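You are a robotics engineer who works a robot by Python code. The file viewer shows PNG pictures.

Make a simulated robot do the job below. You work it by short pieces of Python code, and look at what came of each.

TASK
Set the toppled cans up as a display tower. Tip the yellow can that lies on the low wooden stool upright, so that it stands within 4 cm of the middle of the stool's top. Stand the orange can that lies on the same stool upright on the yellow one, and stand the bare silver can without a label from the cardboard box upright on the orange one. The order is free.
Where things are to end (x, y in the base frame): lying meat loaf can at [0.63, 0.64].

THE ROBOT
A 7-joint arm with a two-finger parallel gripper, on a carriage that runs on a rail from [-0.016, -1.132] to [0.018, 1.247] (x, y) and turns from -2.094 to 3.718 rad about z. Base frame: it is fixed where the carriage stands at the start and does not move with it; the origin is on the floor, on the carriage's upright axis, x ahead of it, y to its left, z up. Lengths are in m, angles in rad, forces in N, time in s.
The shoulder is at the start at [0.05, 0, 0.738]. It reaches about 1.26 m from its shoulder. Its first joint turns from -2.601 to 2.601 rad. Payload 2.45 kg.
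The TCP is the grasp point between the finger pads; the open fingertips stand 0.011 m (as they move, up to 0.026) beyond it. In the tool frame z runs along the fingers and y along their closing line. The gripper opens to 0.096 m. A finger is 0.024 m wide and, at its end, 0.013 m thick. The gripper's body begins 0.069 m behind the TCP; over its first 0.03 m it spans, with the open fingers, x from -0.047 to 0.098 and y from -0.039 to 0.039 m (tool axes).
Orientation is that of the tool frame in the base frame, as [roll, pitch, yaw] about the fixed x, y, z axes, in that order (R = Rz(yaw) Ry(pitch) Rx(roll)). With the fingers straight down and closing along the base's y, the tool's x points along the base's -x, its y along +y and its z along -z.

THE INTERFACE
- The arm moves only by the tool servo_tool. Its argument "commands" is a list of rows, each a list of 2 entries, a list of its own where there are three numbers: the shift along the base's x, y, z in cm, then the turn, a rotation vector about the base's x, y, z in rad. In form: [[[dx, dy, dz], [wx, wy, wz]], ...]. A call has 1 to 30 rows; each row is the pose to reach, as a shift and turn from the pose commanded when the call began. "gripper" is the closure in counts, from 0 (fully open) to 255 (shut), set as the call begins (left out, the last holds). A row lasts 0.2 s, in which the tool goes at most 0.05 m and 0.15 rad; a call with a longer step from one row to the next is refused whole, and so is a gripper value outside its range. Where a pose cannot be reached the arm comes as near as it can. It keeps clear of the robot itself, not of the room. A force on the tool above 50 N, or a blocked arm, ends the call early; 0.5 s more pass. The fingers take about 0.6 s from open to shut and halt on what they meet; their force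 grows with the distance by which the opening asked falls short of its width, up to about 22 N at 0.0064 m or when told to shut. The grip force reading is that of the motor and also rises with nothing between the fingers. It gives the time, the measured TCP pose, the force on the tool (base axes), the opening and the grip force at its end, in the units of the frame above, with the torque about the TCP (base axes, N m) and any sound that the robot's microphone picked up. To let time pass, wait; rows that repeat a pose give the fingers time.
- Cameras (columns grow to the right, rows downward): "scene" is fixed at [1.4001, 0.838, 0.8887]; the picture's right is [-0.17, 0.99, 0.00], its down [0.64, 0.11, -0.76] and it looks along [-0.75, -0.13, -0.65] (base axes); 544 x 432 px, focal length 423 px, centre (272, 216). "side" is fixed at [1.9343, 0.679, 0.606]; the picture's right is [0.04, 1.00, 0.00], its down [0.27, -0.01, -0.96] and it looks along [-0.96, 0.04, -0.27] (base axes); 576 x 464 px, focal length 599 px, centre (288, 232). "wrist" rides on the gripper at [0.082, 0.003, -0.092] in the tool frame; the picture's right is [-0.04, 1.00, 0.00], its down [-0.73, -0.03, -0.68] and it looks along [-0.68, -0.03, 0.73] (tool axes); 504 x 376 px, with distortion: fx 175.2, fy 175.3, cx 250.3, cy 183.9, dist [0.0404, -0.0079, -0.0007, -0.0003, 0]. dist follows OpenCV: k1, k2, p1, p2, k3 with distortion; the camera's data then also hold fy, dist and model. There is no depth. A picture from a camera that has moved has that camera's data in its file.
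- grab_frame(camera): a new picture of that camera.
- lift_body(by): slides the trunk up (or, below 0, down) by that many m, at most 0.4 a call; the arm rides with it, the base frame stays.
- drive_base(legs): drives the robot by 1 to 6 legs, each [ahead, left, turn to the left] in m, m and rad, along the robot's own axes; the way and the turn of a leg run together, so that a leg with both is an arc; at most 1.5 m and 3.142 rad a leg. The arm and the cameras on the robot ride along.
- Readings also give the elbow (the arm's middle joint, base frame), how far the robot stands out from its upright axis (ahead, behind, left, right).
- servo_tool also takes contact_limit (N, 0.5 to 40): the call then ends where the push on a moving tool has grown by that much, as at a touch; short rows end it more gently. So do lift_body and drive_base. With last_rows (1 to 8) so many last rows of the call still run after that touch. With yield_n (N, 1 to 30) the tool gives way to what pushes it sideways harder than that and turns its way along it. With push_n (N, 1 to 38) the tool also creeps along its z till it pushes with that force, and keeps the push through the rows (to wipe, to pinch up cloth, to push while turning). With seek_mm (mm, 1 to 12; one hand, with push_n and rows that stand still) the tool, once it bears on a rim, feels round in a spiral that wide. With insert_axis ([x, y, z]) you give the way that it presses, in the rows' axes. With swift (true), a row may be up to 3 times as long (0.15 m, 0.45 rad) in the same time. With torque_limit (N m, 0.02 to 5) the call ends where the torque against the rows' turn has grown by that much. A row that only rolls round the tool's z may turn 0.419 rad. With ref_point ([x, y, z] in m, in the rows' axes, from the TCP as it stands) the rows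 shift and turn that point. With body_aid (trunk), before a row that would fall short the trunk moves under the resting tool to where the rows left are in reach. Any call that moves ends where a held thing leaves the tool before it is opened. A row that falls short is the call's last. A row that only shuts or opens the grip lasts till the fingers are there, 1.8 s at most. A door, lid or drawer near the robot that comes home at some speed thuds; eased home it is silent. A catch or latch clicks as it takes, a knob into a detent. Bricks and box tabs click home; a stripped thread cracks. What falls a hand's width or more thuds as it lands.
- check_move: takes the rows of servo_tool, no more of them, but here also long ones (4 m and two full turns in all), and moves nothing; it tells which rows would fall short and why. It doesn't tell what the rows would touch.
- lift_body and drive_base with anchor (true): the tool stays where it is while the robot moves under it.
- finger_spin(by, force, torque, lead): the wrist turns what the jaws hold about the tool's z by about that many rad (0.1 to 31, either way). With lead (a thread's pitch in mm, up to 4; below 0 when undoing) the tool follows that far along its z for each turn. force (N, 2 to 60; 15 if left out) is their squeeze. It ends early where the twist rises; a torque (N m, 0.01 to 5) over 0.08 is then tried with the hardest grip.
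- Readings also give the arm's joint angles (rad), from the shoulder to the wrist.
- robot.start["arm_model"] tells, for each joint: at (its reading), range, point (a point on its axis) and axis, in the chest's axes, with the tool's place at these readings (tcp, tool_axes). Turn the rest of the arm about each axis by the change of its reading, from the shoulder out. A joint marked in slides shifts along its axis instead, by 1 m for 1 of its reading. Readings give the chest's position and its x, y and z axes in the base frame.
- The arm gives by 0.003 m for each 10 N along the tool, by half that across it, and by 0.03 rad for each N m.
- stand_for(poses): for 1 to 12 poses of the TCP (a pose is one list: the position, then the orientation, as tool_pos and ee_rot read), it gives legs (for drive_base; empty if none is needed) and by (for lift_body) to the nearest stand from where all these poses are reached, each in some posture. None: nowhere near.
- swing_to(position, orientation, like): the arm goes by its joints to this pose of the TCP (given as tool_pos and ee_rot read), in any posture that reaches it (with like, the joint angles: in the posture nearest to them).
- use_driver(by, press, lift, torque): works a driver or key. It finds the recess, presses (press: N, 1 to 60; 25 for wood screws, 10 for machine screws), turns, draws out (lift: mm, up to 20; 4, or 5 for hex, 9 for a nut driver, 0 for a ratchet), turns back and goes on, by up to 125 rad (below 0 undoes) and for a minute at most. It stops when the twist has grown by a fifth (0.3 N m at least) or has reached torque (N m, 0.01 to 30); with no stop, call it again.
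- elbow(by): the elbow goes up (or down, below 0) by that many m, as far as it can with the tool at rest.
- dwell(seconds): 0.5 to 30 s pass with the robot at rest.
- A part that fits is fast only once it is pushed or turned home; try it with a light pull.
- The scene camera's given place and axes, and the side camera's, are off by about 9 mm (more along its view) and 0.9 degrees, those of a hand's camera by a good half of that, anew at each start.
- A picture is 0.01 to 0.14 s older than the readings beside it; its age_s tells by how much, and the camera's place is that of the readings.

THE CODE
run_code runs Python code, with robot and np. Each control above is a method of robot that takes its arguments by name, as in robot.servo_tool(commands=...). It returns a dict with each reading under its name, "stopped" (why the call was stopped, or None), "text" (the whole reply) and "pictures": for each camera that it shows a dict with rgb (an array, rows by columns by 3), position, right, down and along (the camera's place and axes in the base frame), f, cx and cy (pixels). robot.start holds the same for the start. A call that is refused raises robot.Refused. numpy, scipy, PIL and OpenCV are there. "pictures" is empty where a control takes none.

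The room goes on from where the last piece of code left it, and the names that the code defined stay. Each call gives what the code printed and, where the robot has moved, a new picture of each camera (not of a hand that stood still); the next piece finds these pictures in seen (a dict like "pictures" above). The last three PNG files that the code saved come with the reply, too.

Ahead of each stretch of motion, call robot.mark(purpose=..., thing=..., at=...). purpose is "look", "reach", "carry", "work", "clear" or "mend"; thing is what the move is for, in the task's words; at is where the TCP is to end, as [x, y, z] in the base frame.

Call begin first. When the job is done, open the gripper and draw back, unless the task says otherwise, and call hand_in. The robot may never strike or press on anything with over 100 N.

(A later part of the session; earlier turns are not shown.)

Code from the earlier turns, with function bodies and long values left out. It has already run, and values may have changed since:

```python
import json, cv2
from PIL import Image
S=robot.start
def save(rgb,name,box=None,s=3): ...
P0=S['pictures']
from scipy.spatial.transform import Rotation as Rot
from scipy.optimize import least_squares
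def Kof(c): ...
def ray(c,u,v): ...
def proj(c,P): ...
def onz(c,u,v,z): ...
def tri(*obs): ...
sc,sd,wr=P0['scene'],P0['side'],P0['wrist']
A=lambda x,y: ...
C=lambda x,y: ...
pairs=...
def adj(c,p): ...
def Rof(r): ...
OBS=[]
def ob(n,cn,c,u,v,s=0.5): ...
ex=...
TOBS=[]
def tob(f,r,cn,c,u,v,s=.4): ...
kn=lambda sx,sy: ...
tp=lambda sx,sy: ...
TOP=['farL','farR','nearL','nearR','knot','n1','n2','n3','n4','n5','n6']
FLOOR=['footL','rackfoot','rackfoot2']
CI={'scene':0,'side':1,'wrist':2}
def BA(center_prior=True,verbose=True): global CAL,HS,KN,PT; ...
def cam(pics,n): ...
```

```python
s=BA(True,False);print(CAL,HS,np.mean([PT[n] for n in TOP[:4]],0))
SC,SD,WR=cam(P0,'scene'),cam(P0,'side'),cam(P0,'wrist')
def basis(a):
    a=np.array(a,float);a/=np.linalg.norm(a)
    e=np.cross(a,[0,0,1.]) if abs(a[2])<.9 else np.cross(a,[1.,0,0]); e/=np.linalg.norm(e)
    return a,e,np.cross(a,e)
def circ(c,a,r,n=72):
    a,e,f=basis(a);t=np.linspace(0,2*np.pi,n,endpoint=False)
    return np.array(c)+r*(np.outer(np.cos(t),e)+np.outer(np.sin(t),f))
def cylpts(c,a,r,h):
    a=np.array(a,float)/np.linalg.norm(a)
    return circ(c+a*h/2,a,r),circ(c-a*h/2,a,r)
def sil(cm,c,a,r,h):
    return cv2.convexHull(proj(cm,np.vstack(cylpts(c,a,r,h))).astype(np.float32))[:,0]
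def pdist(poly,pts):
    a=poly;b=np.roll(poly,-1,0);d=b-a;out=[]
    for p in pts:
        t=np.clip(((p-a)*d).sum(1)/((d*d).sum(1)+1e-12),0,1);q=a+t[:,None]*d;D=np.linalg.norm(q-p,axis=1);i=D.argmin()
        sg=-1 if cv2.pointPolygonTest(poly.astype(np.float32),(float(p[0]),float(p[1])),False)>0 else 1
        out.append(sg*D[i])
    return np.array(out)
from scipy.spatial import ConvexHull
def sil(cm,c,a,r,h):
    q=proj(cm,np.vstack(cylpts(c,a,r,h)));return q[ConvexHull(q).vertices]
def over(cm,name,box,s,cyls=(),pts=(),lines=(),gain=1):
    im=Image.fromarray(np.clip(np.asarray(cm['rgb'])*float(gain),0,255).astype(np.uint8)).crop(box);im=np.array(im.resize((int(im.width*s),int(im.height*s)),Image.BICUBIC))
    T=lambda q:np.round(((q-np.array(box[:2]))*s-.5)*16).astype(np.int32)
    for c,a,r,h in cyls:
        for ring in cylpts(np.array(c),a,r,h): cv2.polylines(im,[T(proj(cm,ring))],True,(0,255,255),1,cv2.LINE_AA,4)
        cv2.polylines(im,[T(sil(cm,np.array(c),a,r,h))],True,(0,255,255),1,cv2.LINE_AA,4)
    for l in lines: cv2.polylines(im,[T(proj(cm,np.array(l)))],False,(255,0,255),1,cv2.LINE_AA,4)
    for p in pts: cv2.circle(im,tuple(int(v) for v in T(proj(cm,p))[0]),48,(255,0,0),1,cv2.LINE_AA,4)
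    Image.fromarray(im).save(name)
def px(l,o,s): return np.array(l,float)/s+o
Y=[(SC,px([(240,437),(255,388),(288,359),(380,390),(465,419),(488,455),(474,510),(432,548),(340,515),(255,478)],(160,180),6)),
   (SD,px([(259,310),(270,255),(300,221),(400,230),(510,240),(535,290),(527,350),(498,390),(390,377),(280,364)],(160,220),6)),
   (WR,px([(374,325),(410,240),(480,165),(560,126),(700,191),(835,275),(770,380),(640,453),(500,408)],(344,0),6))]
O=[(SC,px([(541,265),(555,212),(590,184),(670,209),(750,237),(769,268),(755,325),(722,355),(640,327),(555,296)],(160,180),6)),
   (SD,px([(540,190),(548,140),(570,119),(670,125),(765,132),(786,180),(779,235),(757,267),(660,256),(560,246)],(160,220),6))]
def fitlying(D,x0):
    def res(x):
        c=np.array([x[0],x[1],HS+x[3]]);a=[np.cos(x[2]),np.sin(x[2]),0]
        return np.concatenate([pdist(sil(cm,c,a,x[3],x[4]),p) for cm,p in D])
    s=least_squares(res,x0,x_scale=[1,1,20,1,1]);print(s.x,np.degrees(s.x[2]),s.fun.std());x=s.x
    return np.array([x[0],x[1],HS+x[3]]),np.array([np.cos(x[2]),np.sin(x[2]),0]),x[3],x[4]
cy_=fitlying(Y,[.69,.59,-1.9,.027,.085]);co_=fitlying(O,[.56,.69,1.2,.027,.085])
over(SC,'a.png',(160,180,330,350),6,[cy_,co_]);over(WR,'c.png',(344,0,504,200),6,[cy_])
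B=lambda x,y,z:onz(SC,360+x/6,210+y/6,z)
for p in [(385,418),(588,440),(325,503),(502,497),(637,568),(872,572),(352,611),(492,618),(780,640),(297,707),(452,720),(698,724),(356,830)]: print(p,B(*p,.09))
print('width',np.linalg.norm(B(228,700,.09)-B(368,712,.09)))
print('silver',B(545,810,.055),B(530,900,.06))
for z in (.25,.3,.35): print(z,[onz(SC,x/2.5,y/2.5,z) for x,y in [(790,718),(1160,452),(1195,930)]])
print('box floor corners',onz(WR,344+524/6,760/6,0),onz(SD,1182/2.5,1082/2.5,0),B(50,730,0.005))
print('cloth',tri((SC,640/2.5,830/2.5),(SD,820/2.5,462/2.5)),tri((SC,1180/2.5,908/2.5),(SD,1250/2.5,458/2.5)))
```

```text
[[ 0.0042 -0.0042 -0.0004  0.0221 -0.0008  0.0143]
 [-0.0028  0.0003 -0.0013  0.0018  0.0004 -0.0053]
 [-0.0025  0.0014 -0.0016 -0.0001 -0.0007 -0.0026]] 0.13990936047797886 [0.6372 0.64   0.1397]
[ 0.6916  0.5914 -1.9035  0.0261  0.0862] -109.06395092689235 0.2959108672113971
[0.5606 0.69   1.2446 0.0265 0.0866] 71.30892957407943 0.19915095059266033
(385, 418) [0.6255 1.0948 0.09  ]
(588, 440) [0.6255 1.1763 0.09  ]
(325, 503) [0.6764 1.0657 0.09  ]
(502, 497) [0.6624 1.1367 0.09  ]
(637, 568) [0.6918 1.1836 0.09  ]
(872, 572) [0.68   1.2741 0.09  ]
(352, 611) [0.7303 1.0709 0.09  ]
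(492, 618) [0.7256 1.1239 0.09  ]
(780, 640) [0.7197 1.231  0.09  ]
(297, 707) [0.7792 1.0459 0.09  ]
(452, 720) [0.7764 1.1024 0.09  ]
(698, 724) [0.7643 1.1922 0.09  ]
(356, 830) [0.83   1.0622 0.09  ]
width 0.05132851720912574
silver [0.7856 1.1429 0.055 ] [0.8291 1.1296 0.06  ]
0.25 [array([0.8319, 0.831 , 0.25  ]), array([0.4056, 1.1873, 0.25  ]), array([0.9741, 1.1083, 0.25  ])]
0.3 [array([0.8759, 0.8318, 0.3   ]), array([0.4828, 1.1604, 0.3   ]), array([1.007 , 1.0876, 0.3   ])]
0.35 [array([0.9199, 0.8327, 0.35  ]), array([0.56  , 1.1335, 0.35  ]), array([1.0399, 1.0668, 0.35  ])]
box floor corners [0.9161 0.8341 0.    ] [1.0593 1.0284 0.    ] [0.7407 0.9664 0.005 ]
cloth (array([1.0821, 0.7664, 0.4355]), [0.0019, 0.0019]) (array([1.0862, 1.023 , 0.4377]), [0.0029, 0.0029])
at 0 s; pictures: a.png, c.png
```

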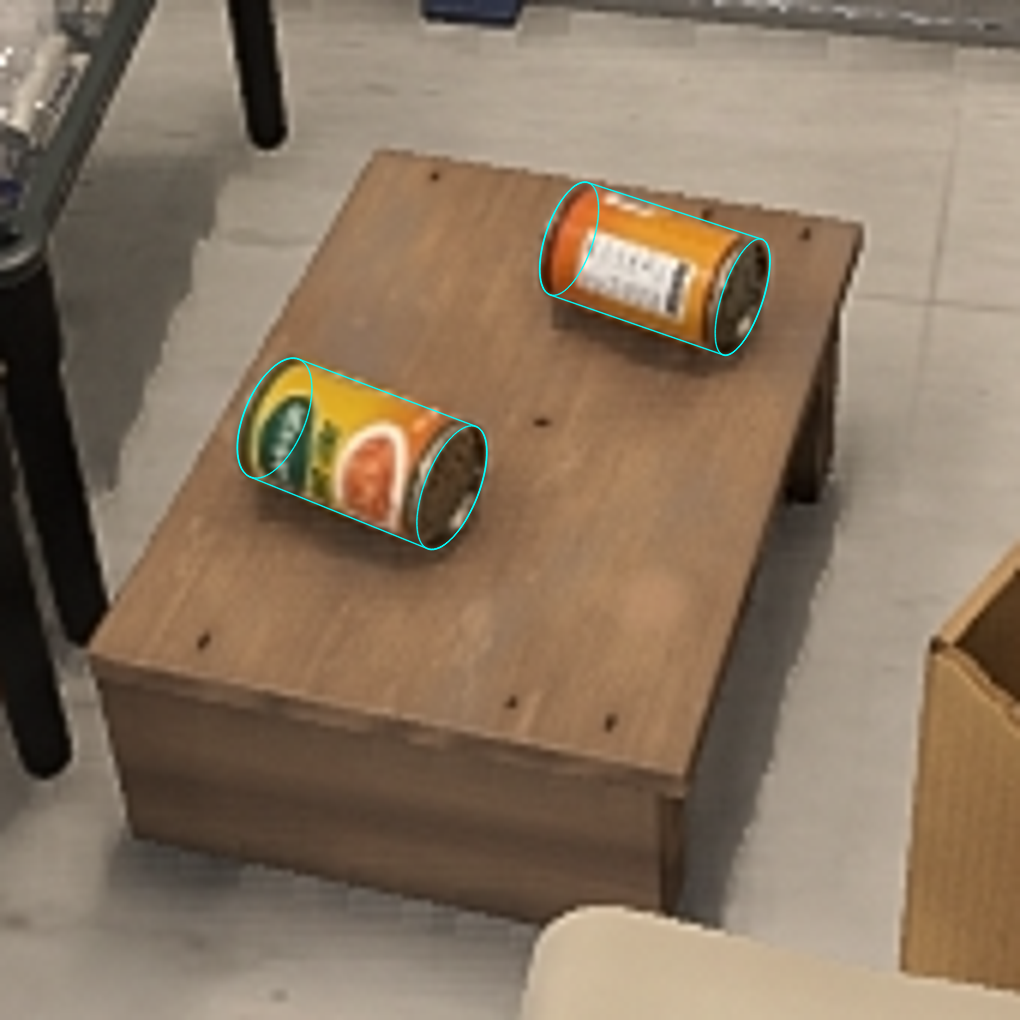

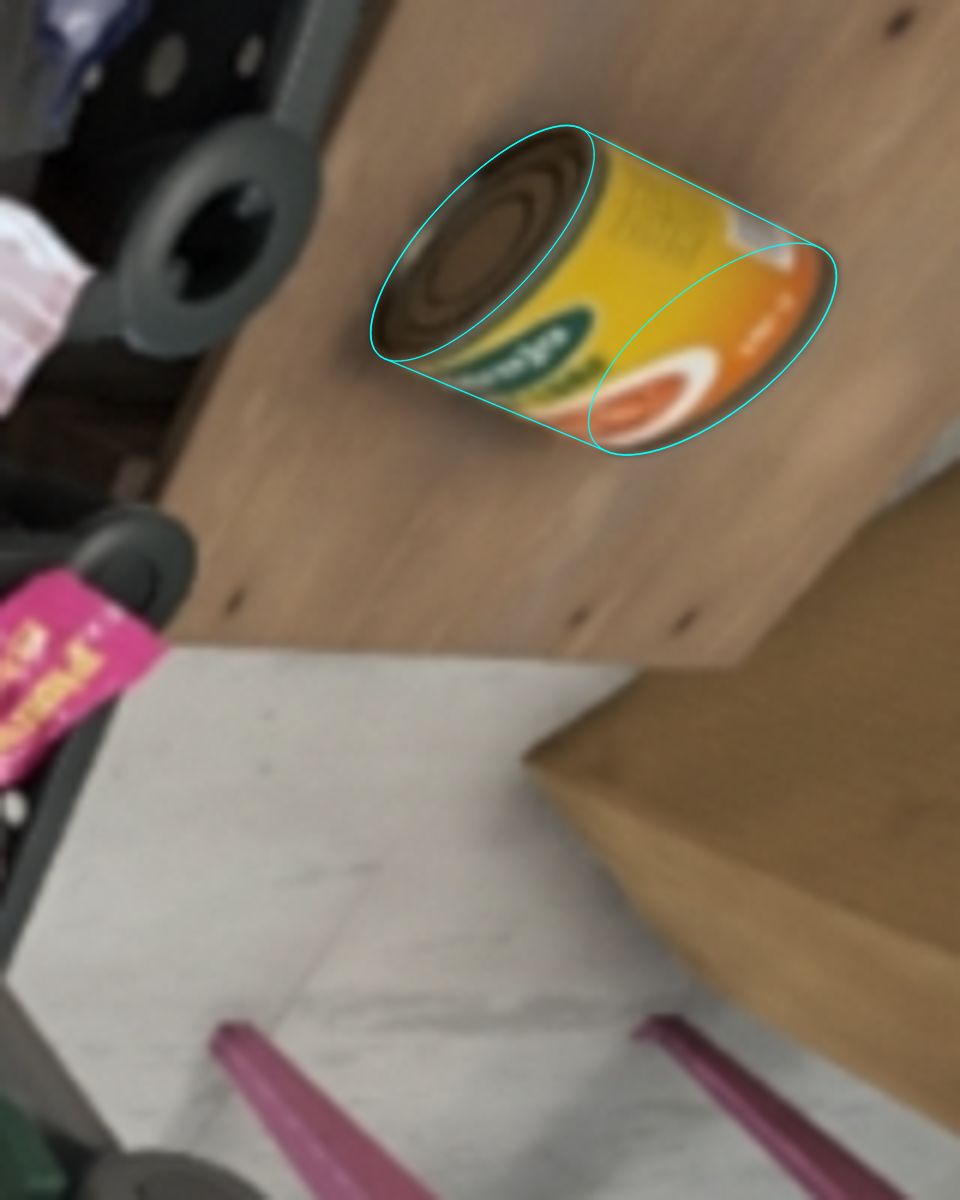

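```python
AM=S['arm_model'];q0=np.array(AM['at']);RG=np.array(AM['range'])
def fk(q):
    p=np.array(AM['tcp']);R=np.array(AM['tool_axes']).T
    for i in range(6,-1,-1):
        ax=np.array(AM['axis'][i]);pt=np.array(AM['point'][i]);d=q[i]-q0[i]
        if AM['slides'][i]: p=p+ax*d
        else:
            M=Rot.from_rotvec(ax*d).as_matrix();p=pt+M@(p-pt);R=M@R
    return p,R
def ik(p,R,chest,qi):
    ex=lambda x:np.r_[x[:3],x[2],x[3:]]
    def res(x):
        a,b=fk(ex(x));return np.r_[a+chest-p,.3*Rot.from_matrix(b@R.T).as_rotvec()]
    s=least_squares(res,np.r_[qi[:2],(qi[2]+qi[3])/2,qi[4:]]);return ex(s.x)
Z=np.array([0,0,1.])
def hd(az): return np.array([np.cos(np.radians(az)),np.sin(np.radians(az)),0])
def ori(camaz,lean):
    # camera side (tool x) toward azimuth camaz; the hand leans toward the camera side by lean (deg; negative: away)
    d=hd(camaz);l=np.radians(lean)
    z=-(np.sin(l)*d+np.cos(l)*Z);x=np.cos(l)*d-np.sin(l)*Z
    return np.c_[x,np.cross(z,x),z]
TW=np.array([.638,.638,0])
plan=[('ygr',cy_[0],ori(71,-35)),('mid',TW+[.02,-.02,.23],ori(71,10)),('ypl',TW+[0,0,.186],ori(71,55)),('ogr',co_[0],ori(71,30)),('mid',TW+[-.04,.03,.3],ori(71,-15)),('opl',TW+[0,0,.272],ori(71,-60))]
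for yb in (.3,.4,.6):
    q=q0.copy();print(yb)
    for n,p,R in plan:
        q=ik(p,R,np.array([.014*yb,yb,.738]),q);print(n,q,((q<RG[:,0])|(q>RG[:,1])).any())
poses=[list(p)+list(Rot.from_matrix(R).as_euler('xyz')) for n,p,R in plan]
print(robot.stand_for(poses=[[float(v) for v in p] for p in poses])['text'])
```

```text
0.3
ygr [-0.2837  1.0054  0.1382  0.1382  0.7387 -0.7693  1.7033] False
mid [-0.5212  1.1775  0.1545  0.1545 -0.1186 -1.3113  2.4617] False
ypl [-0.6677  1.0885  0.2311  0.2311 -0.4916 -1.9222  2.606 ] False
ogr [-0.7379  1.0877  0.1833  0.1833 -0.2428 -1.5567  2.702 ] False
mid [-0.5401  1.2135  0.097   0.097   0.1967 -1.0199  2.3556] False
opl [-0.2983  0.9917  0.0967  0.0967  1.3742 -0.7947  1.2464] False
0.4
ygr [-0.1237  0.9892  0.1291  0.1291  0.7563 -0.849   1.552 ] False
mid [-0.3914  1.1536  0.1336  0.1336 -0.1367 -1.2723  2.3418] False
ypl [-0.5651  1.057   0.2051  0.2051 -0.5609 -1.8497  2.5406] False
ogr [-0.6283  1.0489  0.1551  0.1551 -0.2919 -1.4939  2.6195] False
mid [-0.3894  1.187   0.0755  0.0755  0.2296 -1.0238  2.188 ] False
opl [-0.1159  0.9727  0.0875  0.0875  1.3173 -0.9384  1.1778] False
0.6
ygr [ 0.2093  0.9937  0.1315  0.1315  0.7205 -1.0408  1.3019] False
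mid [-0.0875  1.1234  0.1106  0.1106 -0.1711 -1.2     2.0581] False
ypl [-0.3124  1.0024  0.1673  0.1673 -0.7193 -1.6766  2.397 ] False
ogr [-0.3439  0.9786  0.114   0.114  -0.412  -1.3448  2.415 ] False
mid [-0.0289  1.1575  0.0547  0.0547  0.2782 -1.0797  1.809 ] False
opl [ 0.2624  0.9833  0.0926  0.0926  1.1534 -1.2378  1.0729] False
legs: [[0.0056, 0.391, 0.0]]
by: -0.1
at 0 s; pictures: scene, wrist, side
```

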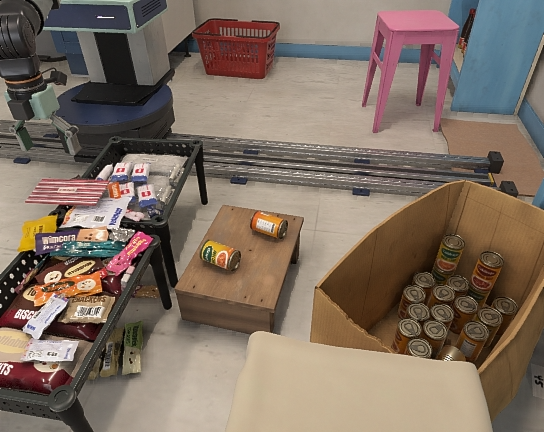

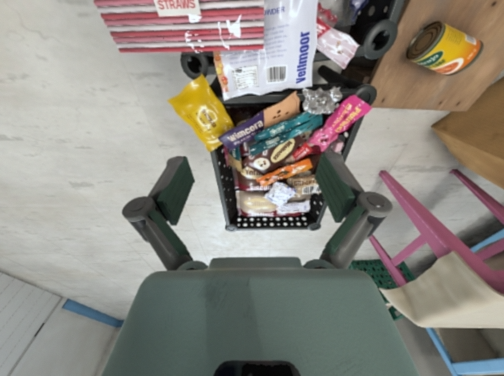

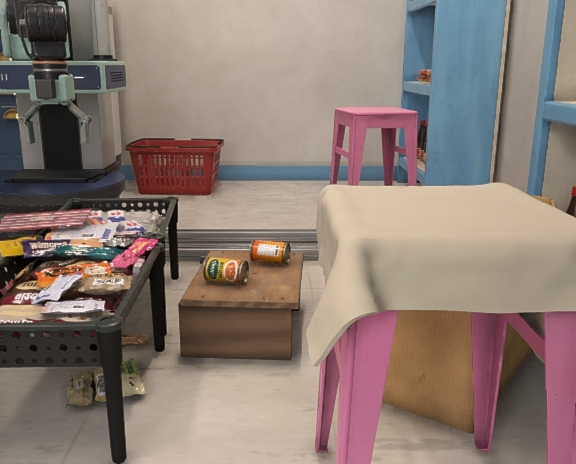

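```python
robot.mark(purpose="reach",thing="yellow can",at=[0.691,0.588,0.172])
r=robot.drive_base(legs=[[0.0056,0.39,0.0]]);print(r['text'])
def snap():
    d={}
    for n in ('scene','side','wrist'):
        g=robot.grab_frame(camera=n);d[n]=g['pictures'][n]
    return d
P1=snap();r1=r
def rows_to(r,poses):
    p=np.array(r['tool_pos']);R=Rof(r)
    return [[[float(v) for v in (a-p)*100],[float(v) for v in Rot.from_matrix(b@R.T).as_rotvec()]] for a,b in poses]
print(robot.check_move(commands=rows_to(r,[(p,R) for n,p,R in plan]))['text'])
over(cam(P1,'wrist'),'c.png',(0,0,504,376),2.5,[cy_,co_],[PT[n] for n in TOP if n in PT])
```

```text
time: 2.6
tool_pos: [0.7215, 0.6527, 0.4589]
ee_rot: [-3.141, 0.001, 3.14]
force: [-0.4, -0.2, 0.4]
torque: [-0.01, 0.03, -0.03]
width: 0.0962
grip_force: 0.0
joint angles: [-0.375, 1.482, 0.122, 0.136, 0.0, -1.484, 0.375]
elbow: [0.6284, 0.6178, 0.6859]
trunk travel left (down, up): [-0.243, 0.467]
robot x, y, heading: [0.0069, 0.3915, 0.0]
stands out: [0.763, 0.267, 1.067, 1.736]
chest position: [0.0053, 0.3911, 0.7385]
chest axes: [[1.0, -0.0015, 0.0], [0.0015, 1.0, 0.0], [0.0, 0.0, 1.0]]
every row is in reach
at 3 s; pictures: scene, wrist, side, c.png
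```

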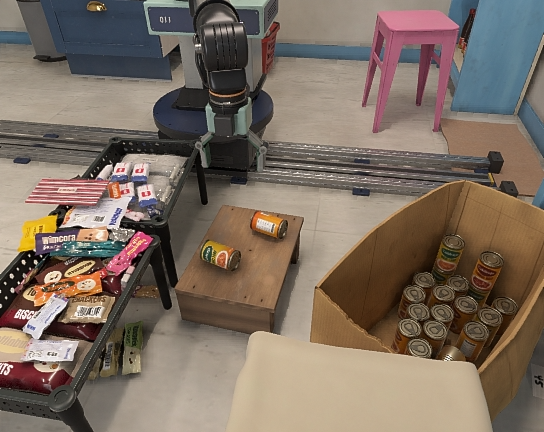

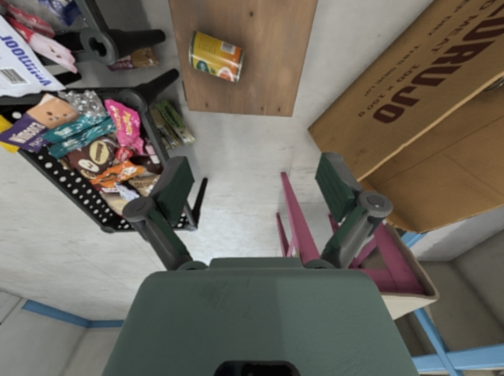

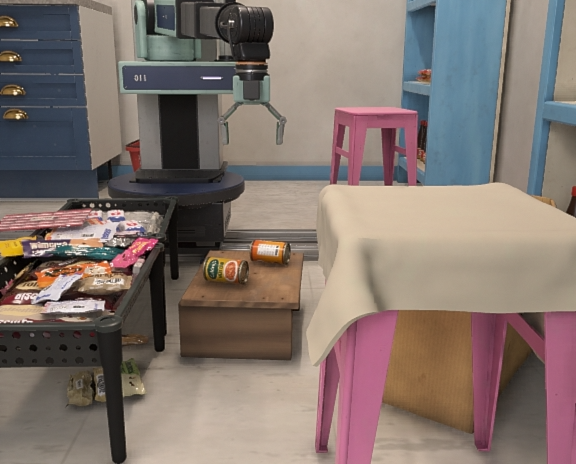

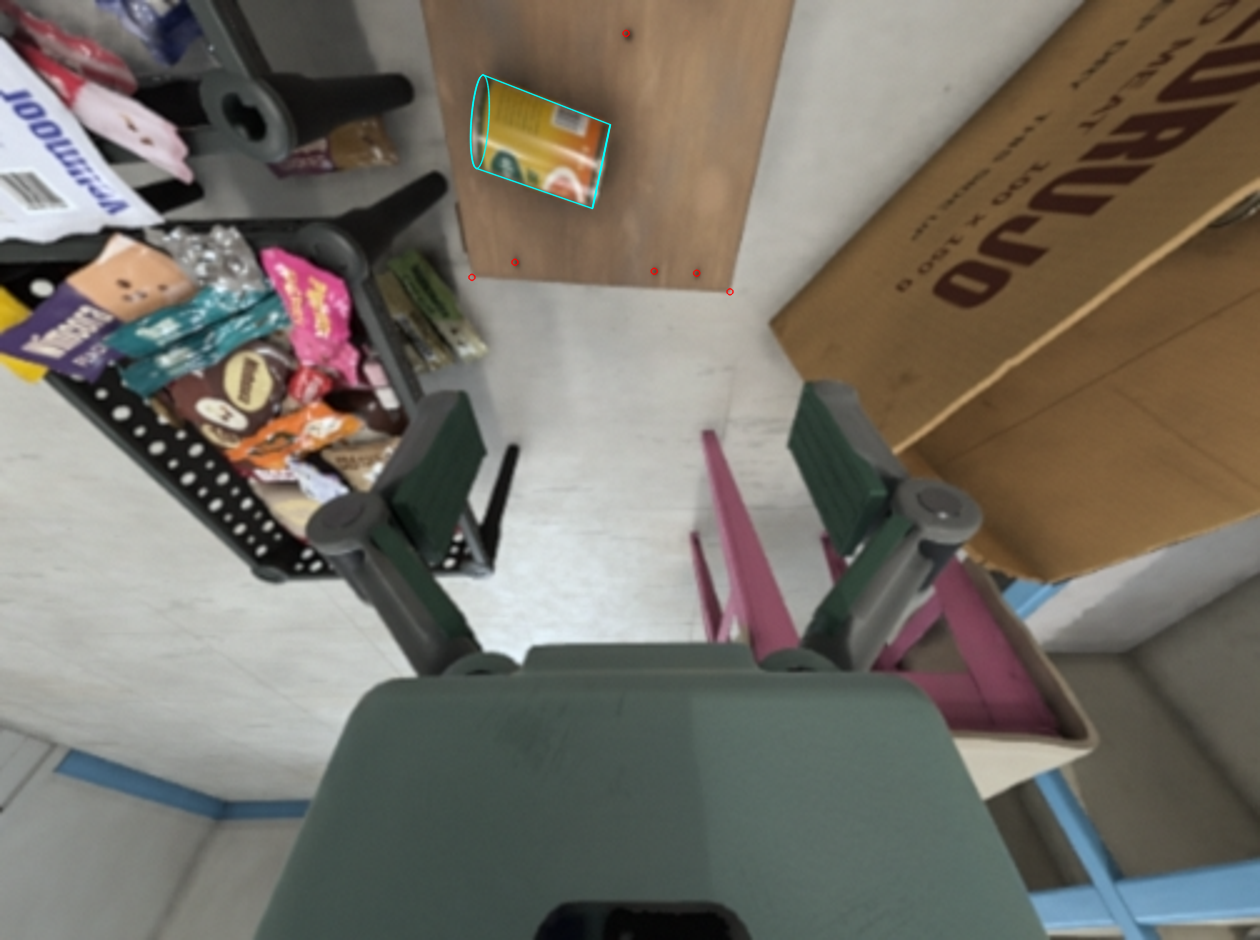

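```python
def toolpts(r): return [np.array(r['tool_pos'])+Rof(r)@f(KN) for f in (kn(-1,-1),kn(-1,1),tp(-1,-1),tp(-1,1))]
over(cam(P1,'scene'),'a.png',(185,90,285,190),10,[],toolpts(r1))
over(cam(P1,'side'),'b.png',(200,55,300,155),10,[],toolpts(r1))
over(cam(P1,'wrist'),'c.png',(165,0,325,140),7,[cy_],[PT[n] for n in TOP if n in PT])
```

```text
at 3 s; pictures: a.png, b.png, c.png
```

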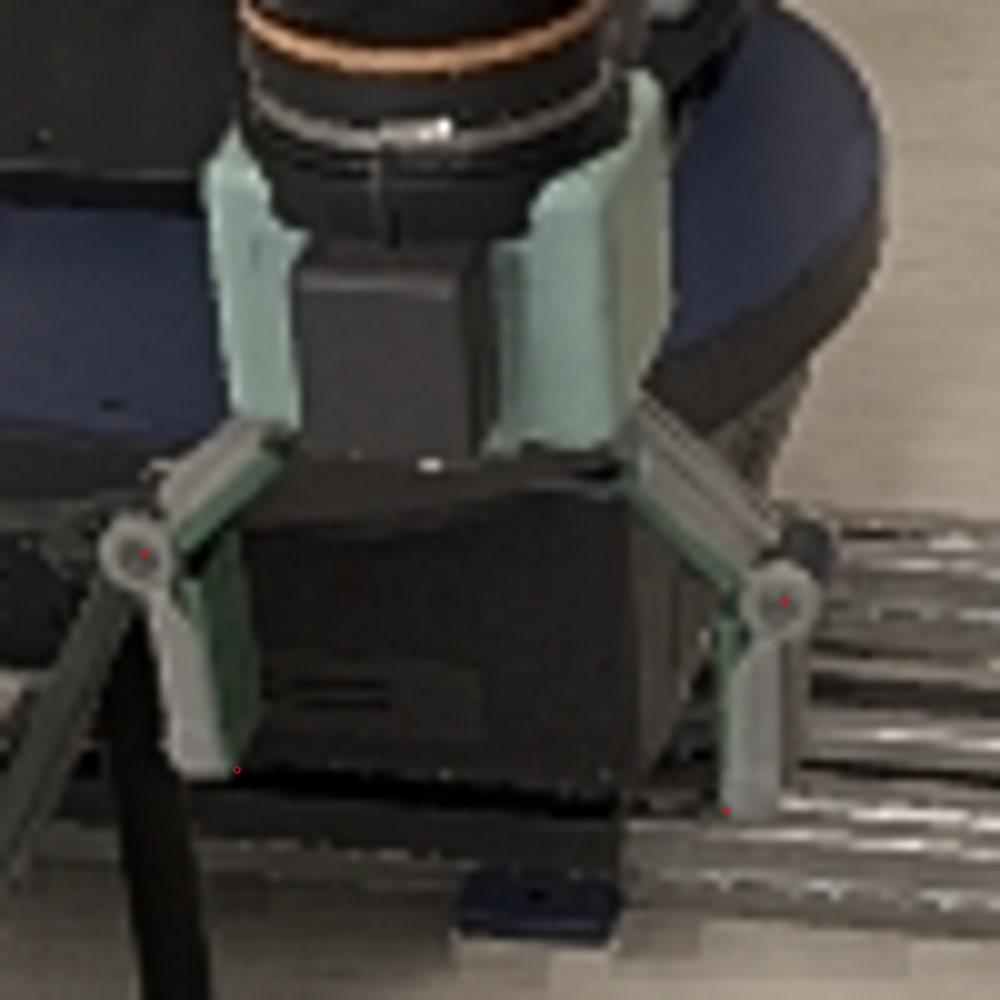

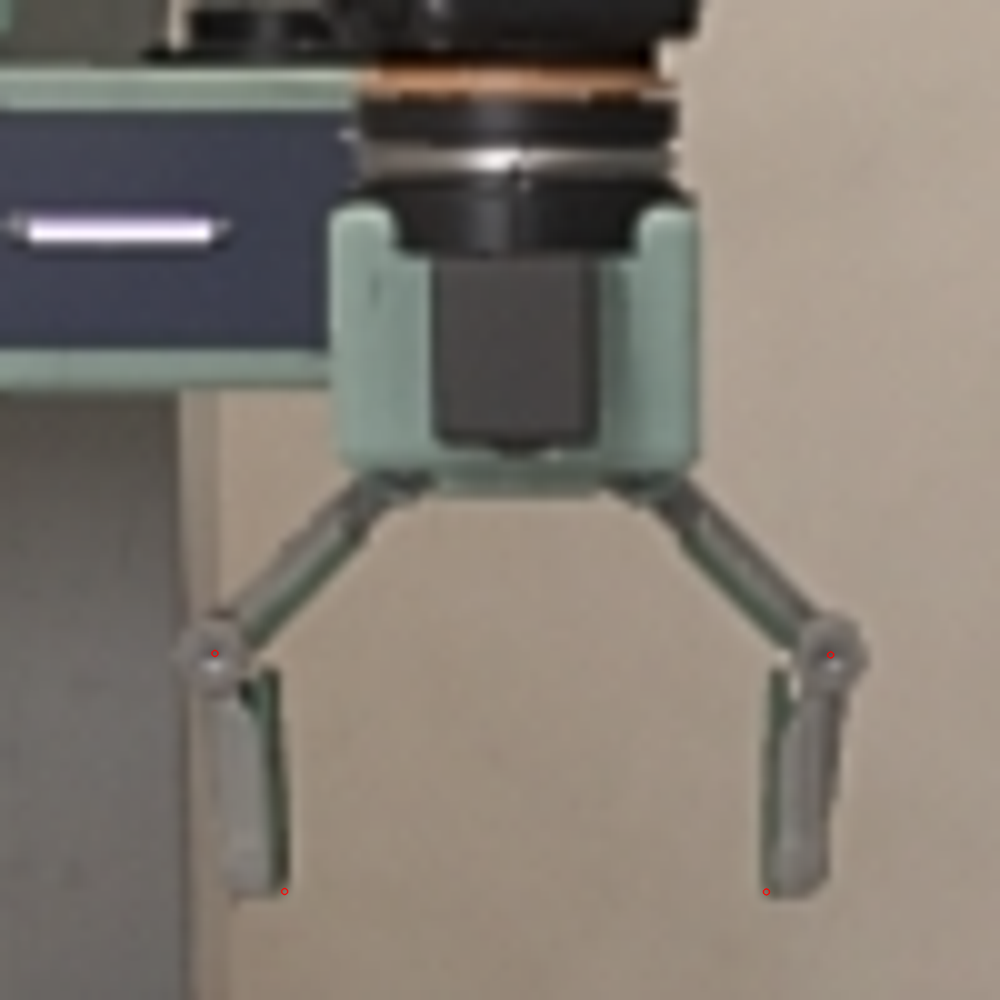

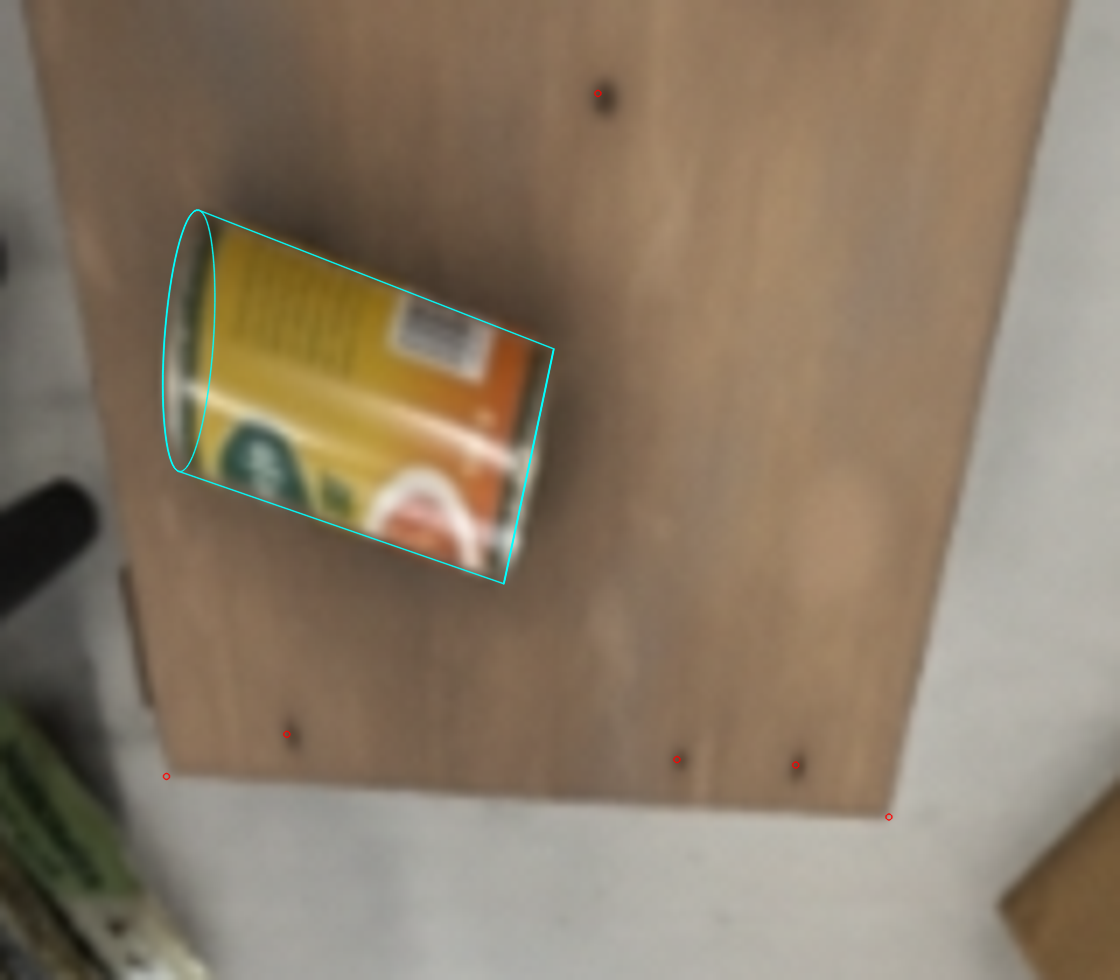

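```python
for f,(x,y) in [(kn(-1,-1),(137,553)),(kn(-1,1),(778,601))]: tob(f,r1,'scene',P1['scene'],185+x/10,90+y/10,.3)
for f,(x,y) in [(kn(-1,-1),(215,657)),(kn(-1,1),(830,657))]: tob(f,r1,'side',P1['side'],200+x/10,55+y/10,.3)
for k,(x,y) in {'knot':(603,98),'n1':(292,737),'n2':(680,761),'n3':(797,767),'nearR':(888,815),'nearL':(173,772)}.items(): ob(k,'wrist',P1['wrist'],165+x/7,y/7,0.3 if 'near' not in k else .5)
s=BA(True,False);print(s.cost,CAL,HS,np.mean([PT[n] for n in TOP[:4]],0))
SC,SD,WR=cam(P0,'scene'),cam(P0,'side'),cam(P0,'wrist')
Y=[(c,p[1]) for c,p in zip((SC,SD,WR),Y)];O=[(c,p[1]) for c,p in zip((SC,SD),O)]
cy_=fitlying(Y,[.69,.59,-1.9,.027,.085]);co_=fitlying(O,[.56,.69,1.2,.027,.085])
from scipy.interpolate import BSpline
def path(r,ctrl,v=.04,w=.135,ramp=2.5):
    # smooth B-spline from the present pose by control poses; eased rows
    p0=np.array(r['tool_pos']);R0=Rof(r)
    ps=[p0]+[np.array(c[0]) for c in ctrl];qs=[Rot.from_matrix(R0).as_quat()]
    for c in ctrl:
        q=Rot.from_matrix(c[1]).as_quat();qs.append(q if q@qs[-1]>0 else -q)
    X=np.c_[ps,qs];n=len(X);k=min(2,n-1)
    t=np.r_[[0]*k,np.linspace(0,1,n-k+1),[1]*k];sp=BSpline(t,X,k)
    u=np.linspace(0,1,800);D=sp(u);Q=Rot.from_quat(D[:,3:])
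    c=np.maximum(np.linalg.norm(np.diff(D[:,:3],axis=0),axis=1)/v,(Q[1:]*Q[:-1].inv()).magnitude()/w);c=np.r_[0,np.cumsum(c+1e-9)]
    N=1
    while True:
        i=np.arange(N);st=np.minimum(1,np.minimum((i+.8)/ramp,(N-i-.5)/ramp))
        if st.sum()>=c[-1]: break
        N+=1
    E=sp(np.interp(np.cumsum(st)/st.sum()*c[-1],c,u))
    return [(e[:3],Rot.from_quat(e[3:]).as_matrix()) for e in E]
def go(poses,chk=True,**kw):
    global r
    rows=rows_to(r,poses)
    if chk:
        t=robot.check_move(commands=rows)['text']
        if 'every row is in reach' not in t: print('NOT MOVED',t);raise RuntimeError(t)
    r=robot.servo_tool(commands=rows,**kw)
    print(len(rows),'rows; stopped:',r['stopped'],'| pos',r['tool_pos'],'err',(np.array(r['tool_pos'])-poses[-1][0])*1000,'rot err',Rot.from_matrix(Rof(r)@poses[-1][1].T).as_rotvec(),'F',r['force'],'T',r['torque'],'w',r['width'],r['grip_force'],'q',r['joint angles'])
    if 'sound' in r['text']: print(r['text'])
    return r
azy=np.degrees(np.arctan2(-cy_[1][1],-cy_[1][0]));Rg=ori(azy,-35);pg=cy_[0]-.006*Rg[:,2]
print(azy,pg)
robot.mark(purpose="reach",thing="yellow can",at=[float(v) for v in pg])
go(path(r,[(pg+[0,0,.12],Rg),(pg,Rg)]))
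P2=snap();r2=r
over(cam(P2,'wrist'),'c.png',(0,0,504,376),2.5,[cy_,co_],[PT[n] for n in TOP if n in PT])
```

```text
20.43346558767827 [[ 0.0058 -0.0042 -0.002   0.0215 -0.0013  0.0147]
 [-0.0034 -0.0003 -0.0038  0.0012  0.0015 -0.0062]
 [-0.0024  0.0014 -0.0022 -0.0006 -0.0016 -0.0018]] 0.13952282903696792 [0.6373 0.6408 0.1392]
[ 0.6919  0.5921 -1.9045  0.0261  0.0864] -109.11707726297371 0.3011403652368533
[0.561  0.691  1.245  0.0265 0.0867] 71.33087555470077 0.21847401019978333
70.88292273702629 [0.6908 0.5889 0.1705]
18 rows; stopped: None | pos [0.687, 0.5906, 0.1707] err [-3.7969  1.7149  0.1727] rot err [-0.001  -0.0002 -0.0015] F [0.4, 0.5, 0.0] T [0.0, -0.03, -0.03] w 0.0962 0.0 q [-0.138, 0.991, 0.12, 0.133, 0.756, -0.84, 1.566]
at 7 s; pictures: scene, wrist, side, c.png
```

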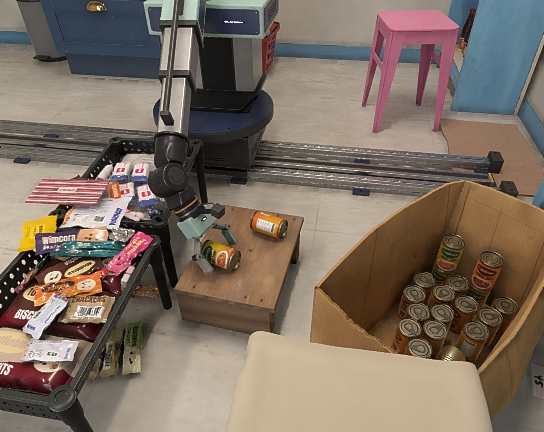

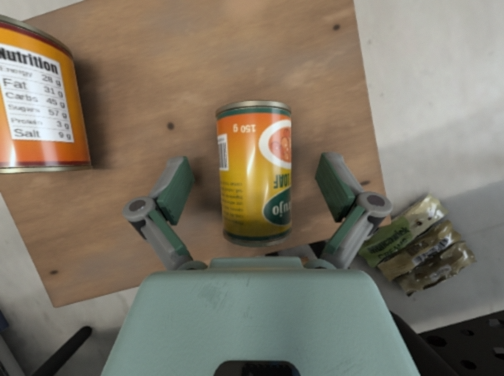

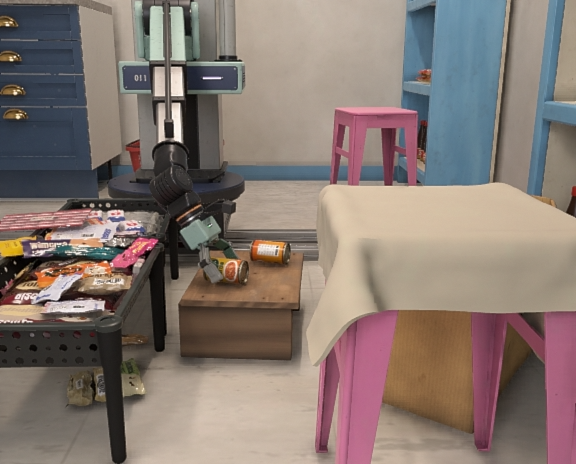

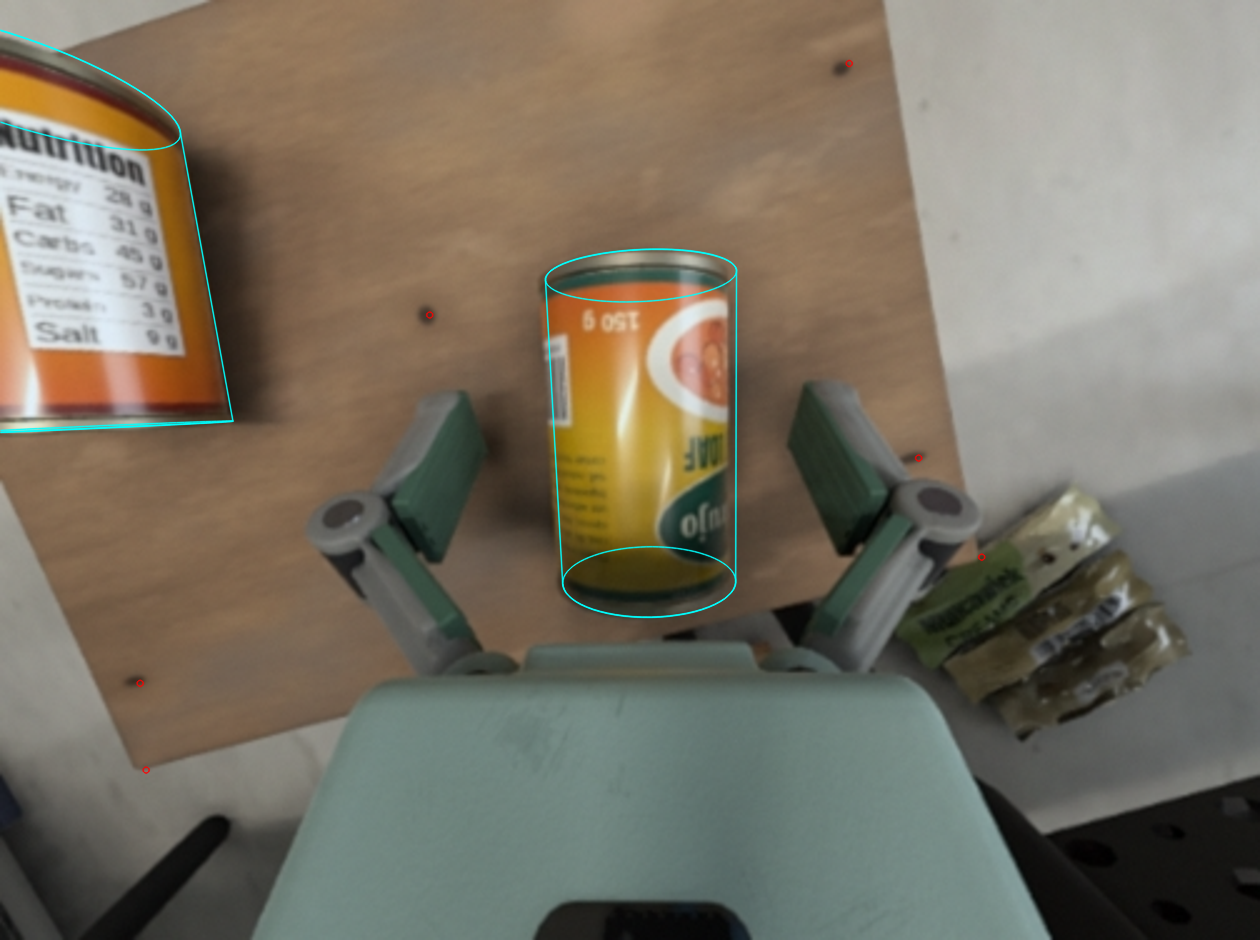

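```python
print(r['text']);g=robot.grab_frame(camera='wrist');print(g['text'],g['pictures']['wrist']['position'],P2['wrist']['position'],r['pictures'].keys())
W=cam(P2,'wrist')
over(W,'a.png',(190,85,320,260),6)
over(W,'b.png',(0,0,130,190),6)
over(cam(P2,'side'),'c.png',(160,190,300,310),7,[cy_],toolpts(r2)+[np.array(r2['tool_pos'])+Rof(r2)@f(KN) for f in (kn(1,-1),kn(1,1))])
print(Rof(r2).T@(P2['wrist']['position']-r2['tool_pos']),Rof(r1).T@(P1['wrist']['position']-r1['tool_pos']))
for rr in (S,r1,r2): print(np.array(rr['chest axes']).T@fk(np.array(rr['joint angles']))[0]+rr['chest position']-rr['tool_pos'])
```

```text
time: 6.7
tool_pos: [0.687, 0.5906, 0.1707]
ee_rot: [3.141, -0.61, 1.236]
force: [0.4, 0.5, 0.0]
torque: [0.0, -0.03, -0.03]
width: 0.0962
grip_force: 0.0
joint angles: [-0.138, 0.991, 0.12, 0.133, 0.756, -0.84, 1.566]
elbow: [0.5657, 0.4608, 0.4026]
joints allow a turn about the tool's z of: [1.396, -4.538]
trunk travel left (down, up): [-0.243, 0.467]
robot x, y, heading: [0.004, 0.3942, 0.001]
stands out: [0.744, 0.267, 1.066, 1.736]
chest position: [0.0063, 0.3915, 0.7383]
chest axes: [[1.0, -0.0015, 0.0], [0.0015, 1.0, 0.0], [0.0, 0.0, 1.0]]
taken [0.696  0.6032 0.2924] [0.696  0.6032 0.2924] dict_keys([])
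[ 0.0819  0.0044 -0.0912] [ 0.0804  0.0036 -0.0911]
[ 0.0011 -0.0016 -0.0003]
[-0.0007 -0.0009 -0.0007]
[ 0.0013 -0.0008 -0.0005]
at 7 s; pictures: a.png, b.png, c.png
```

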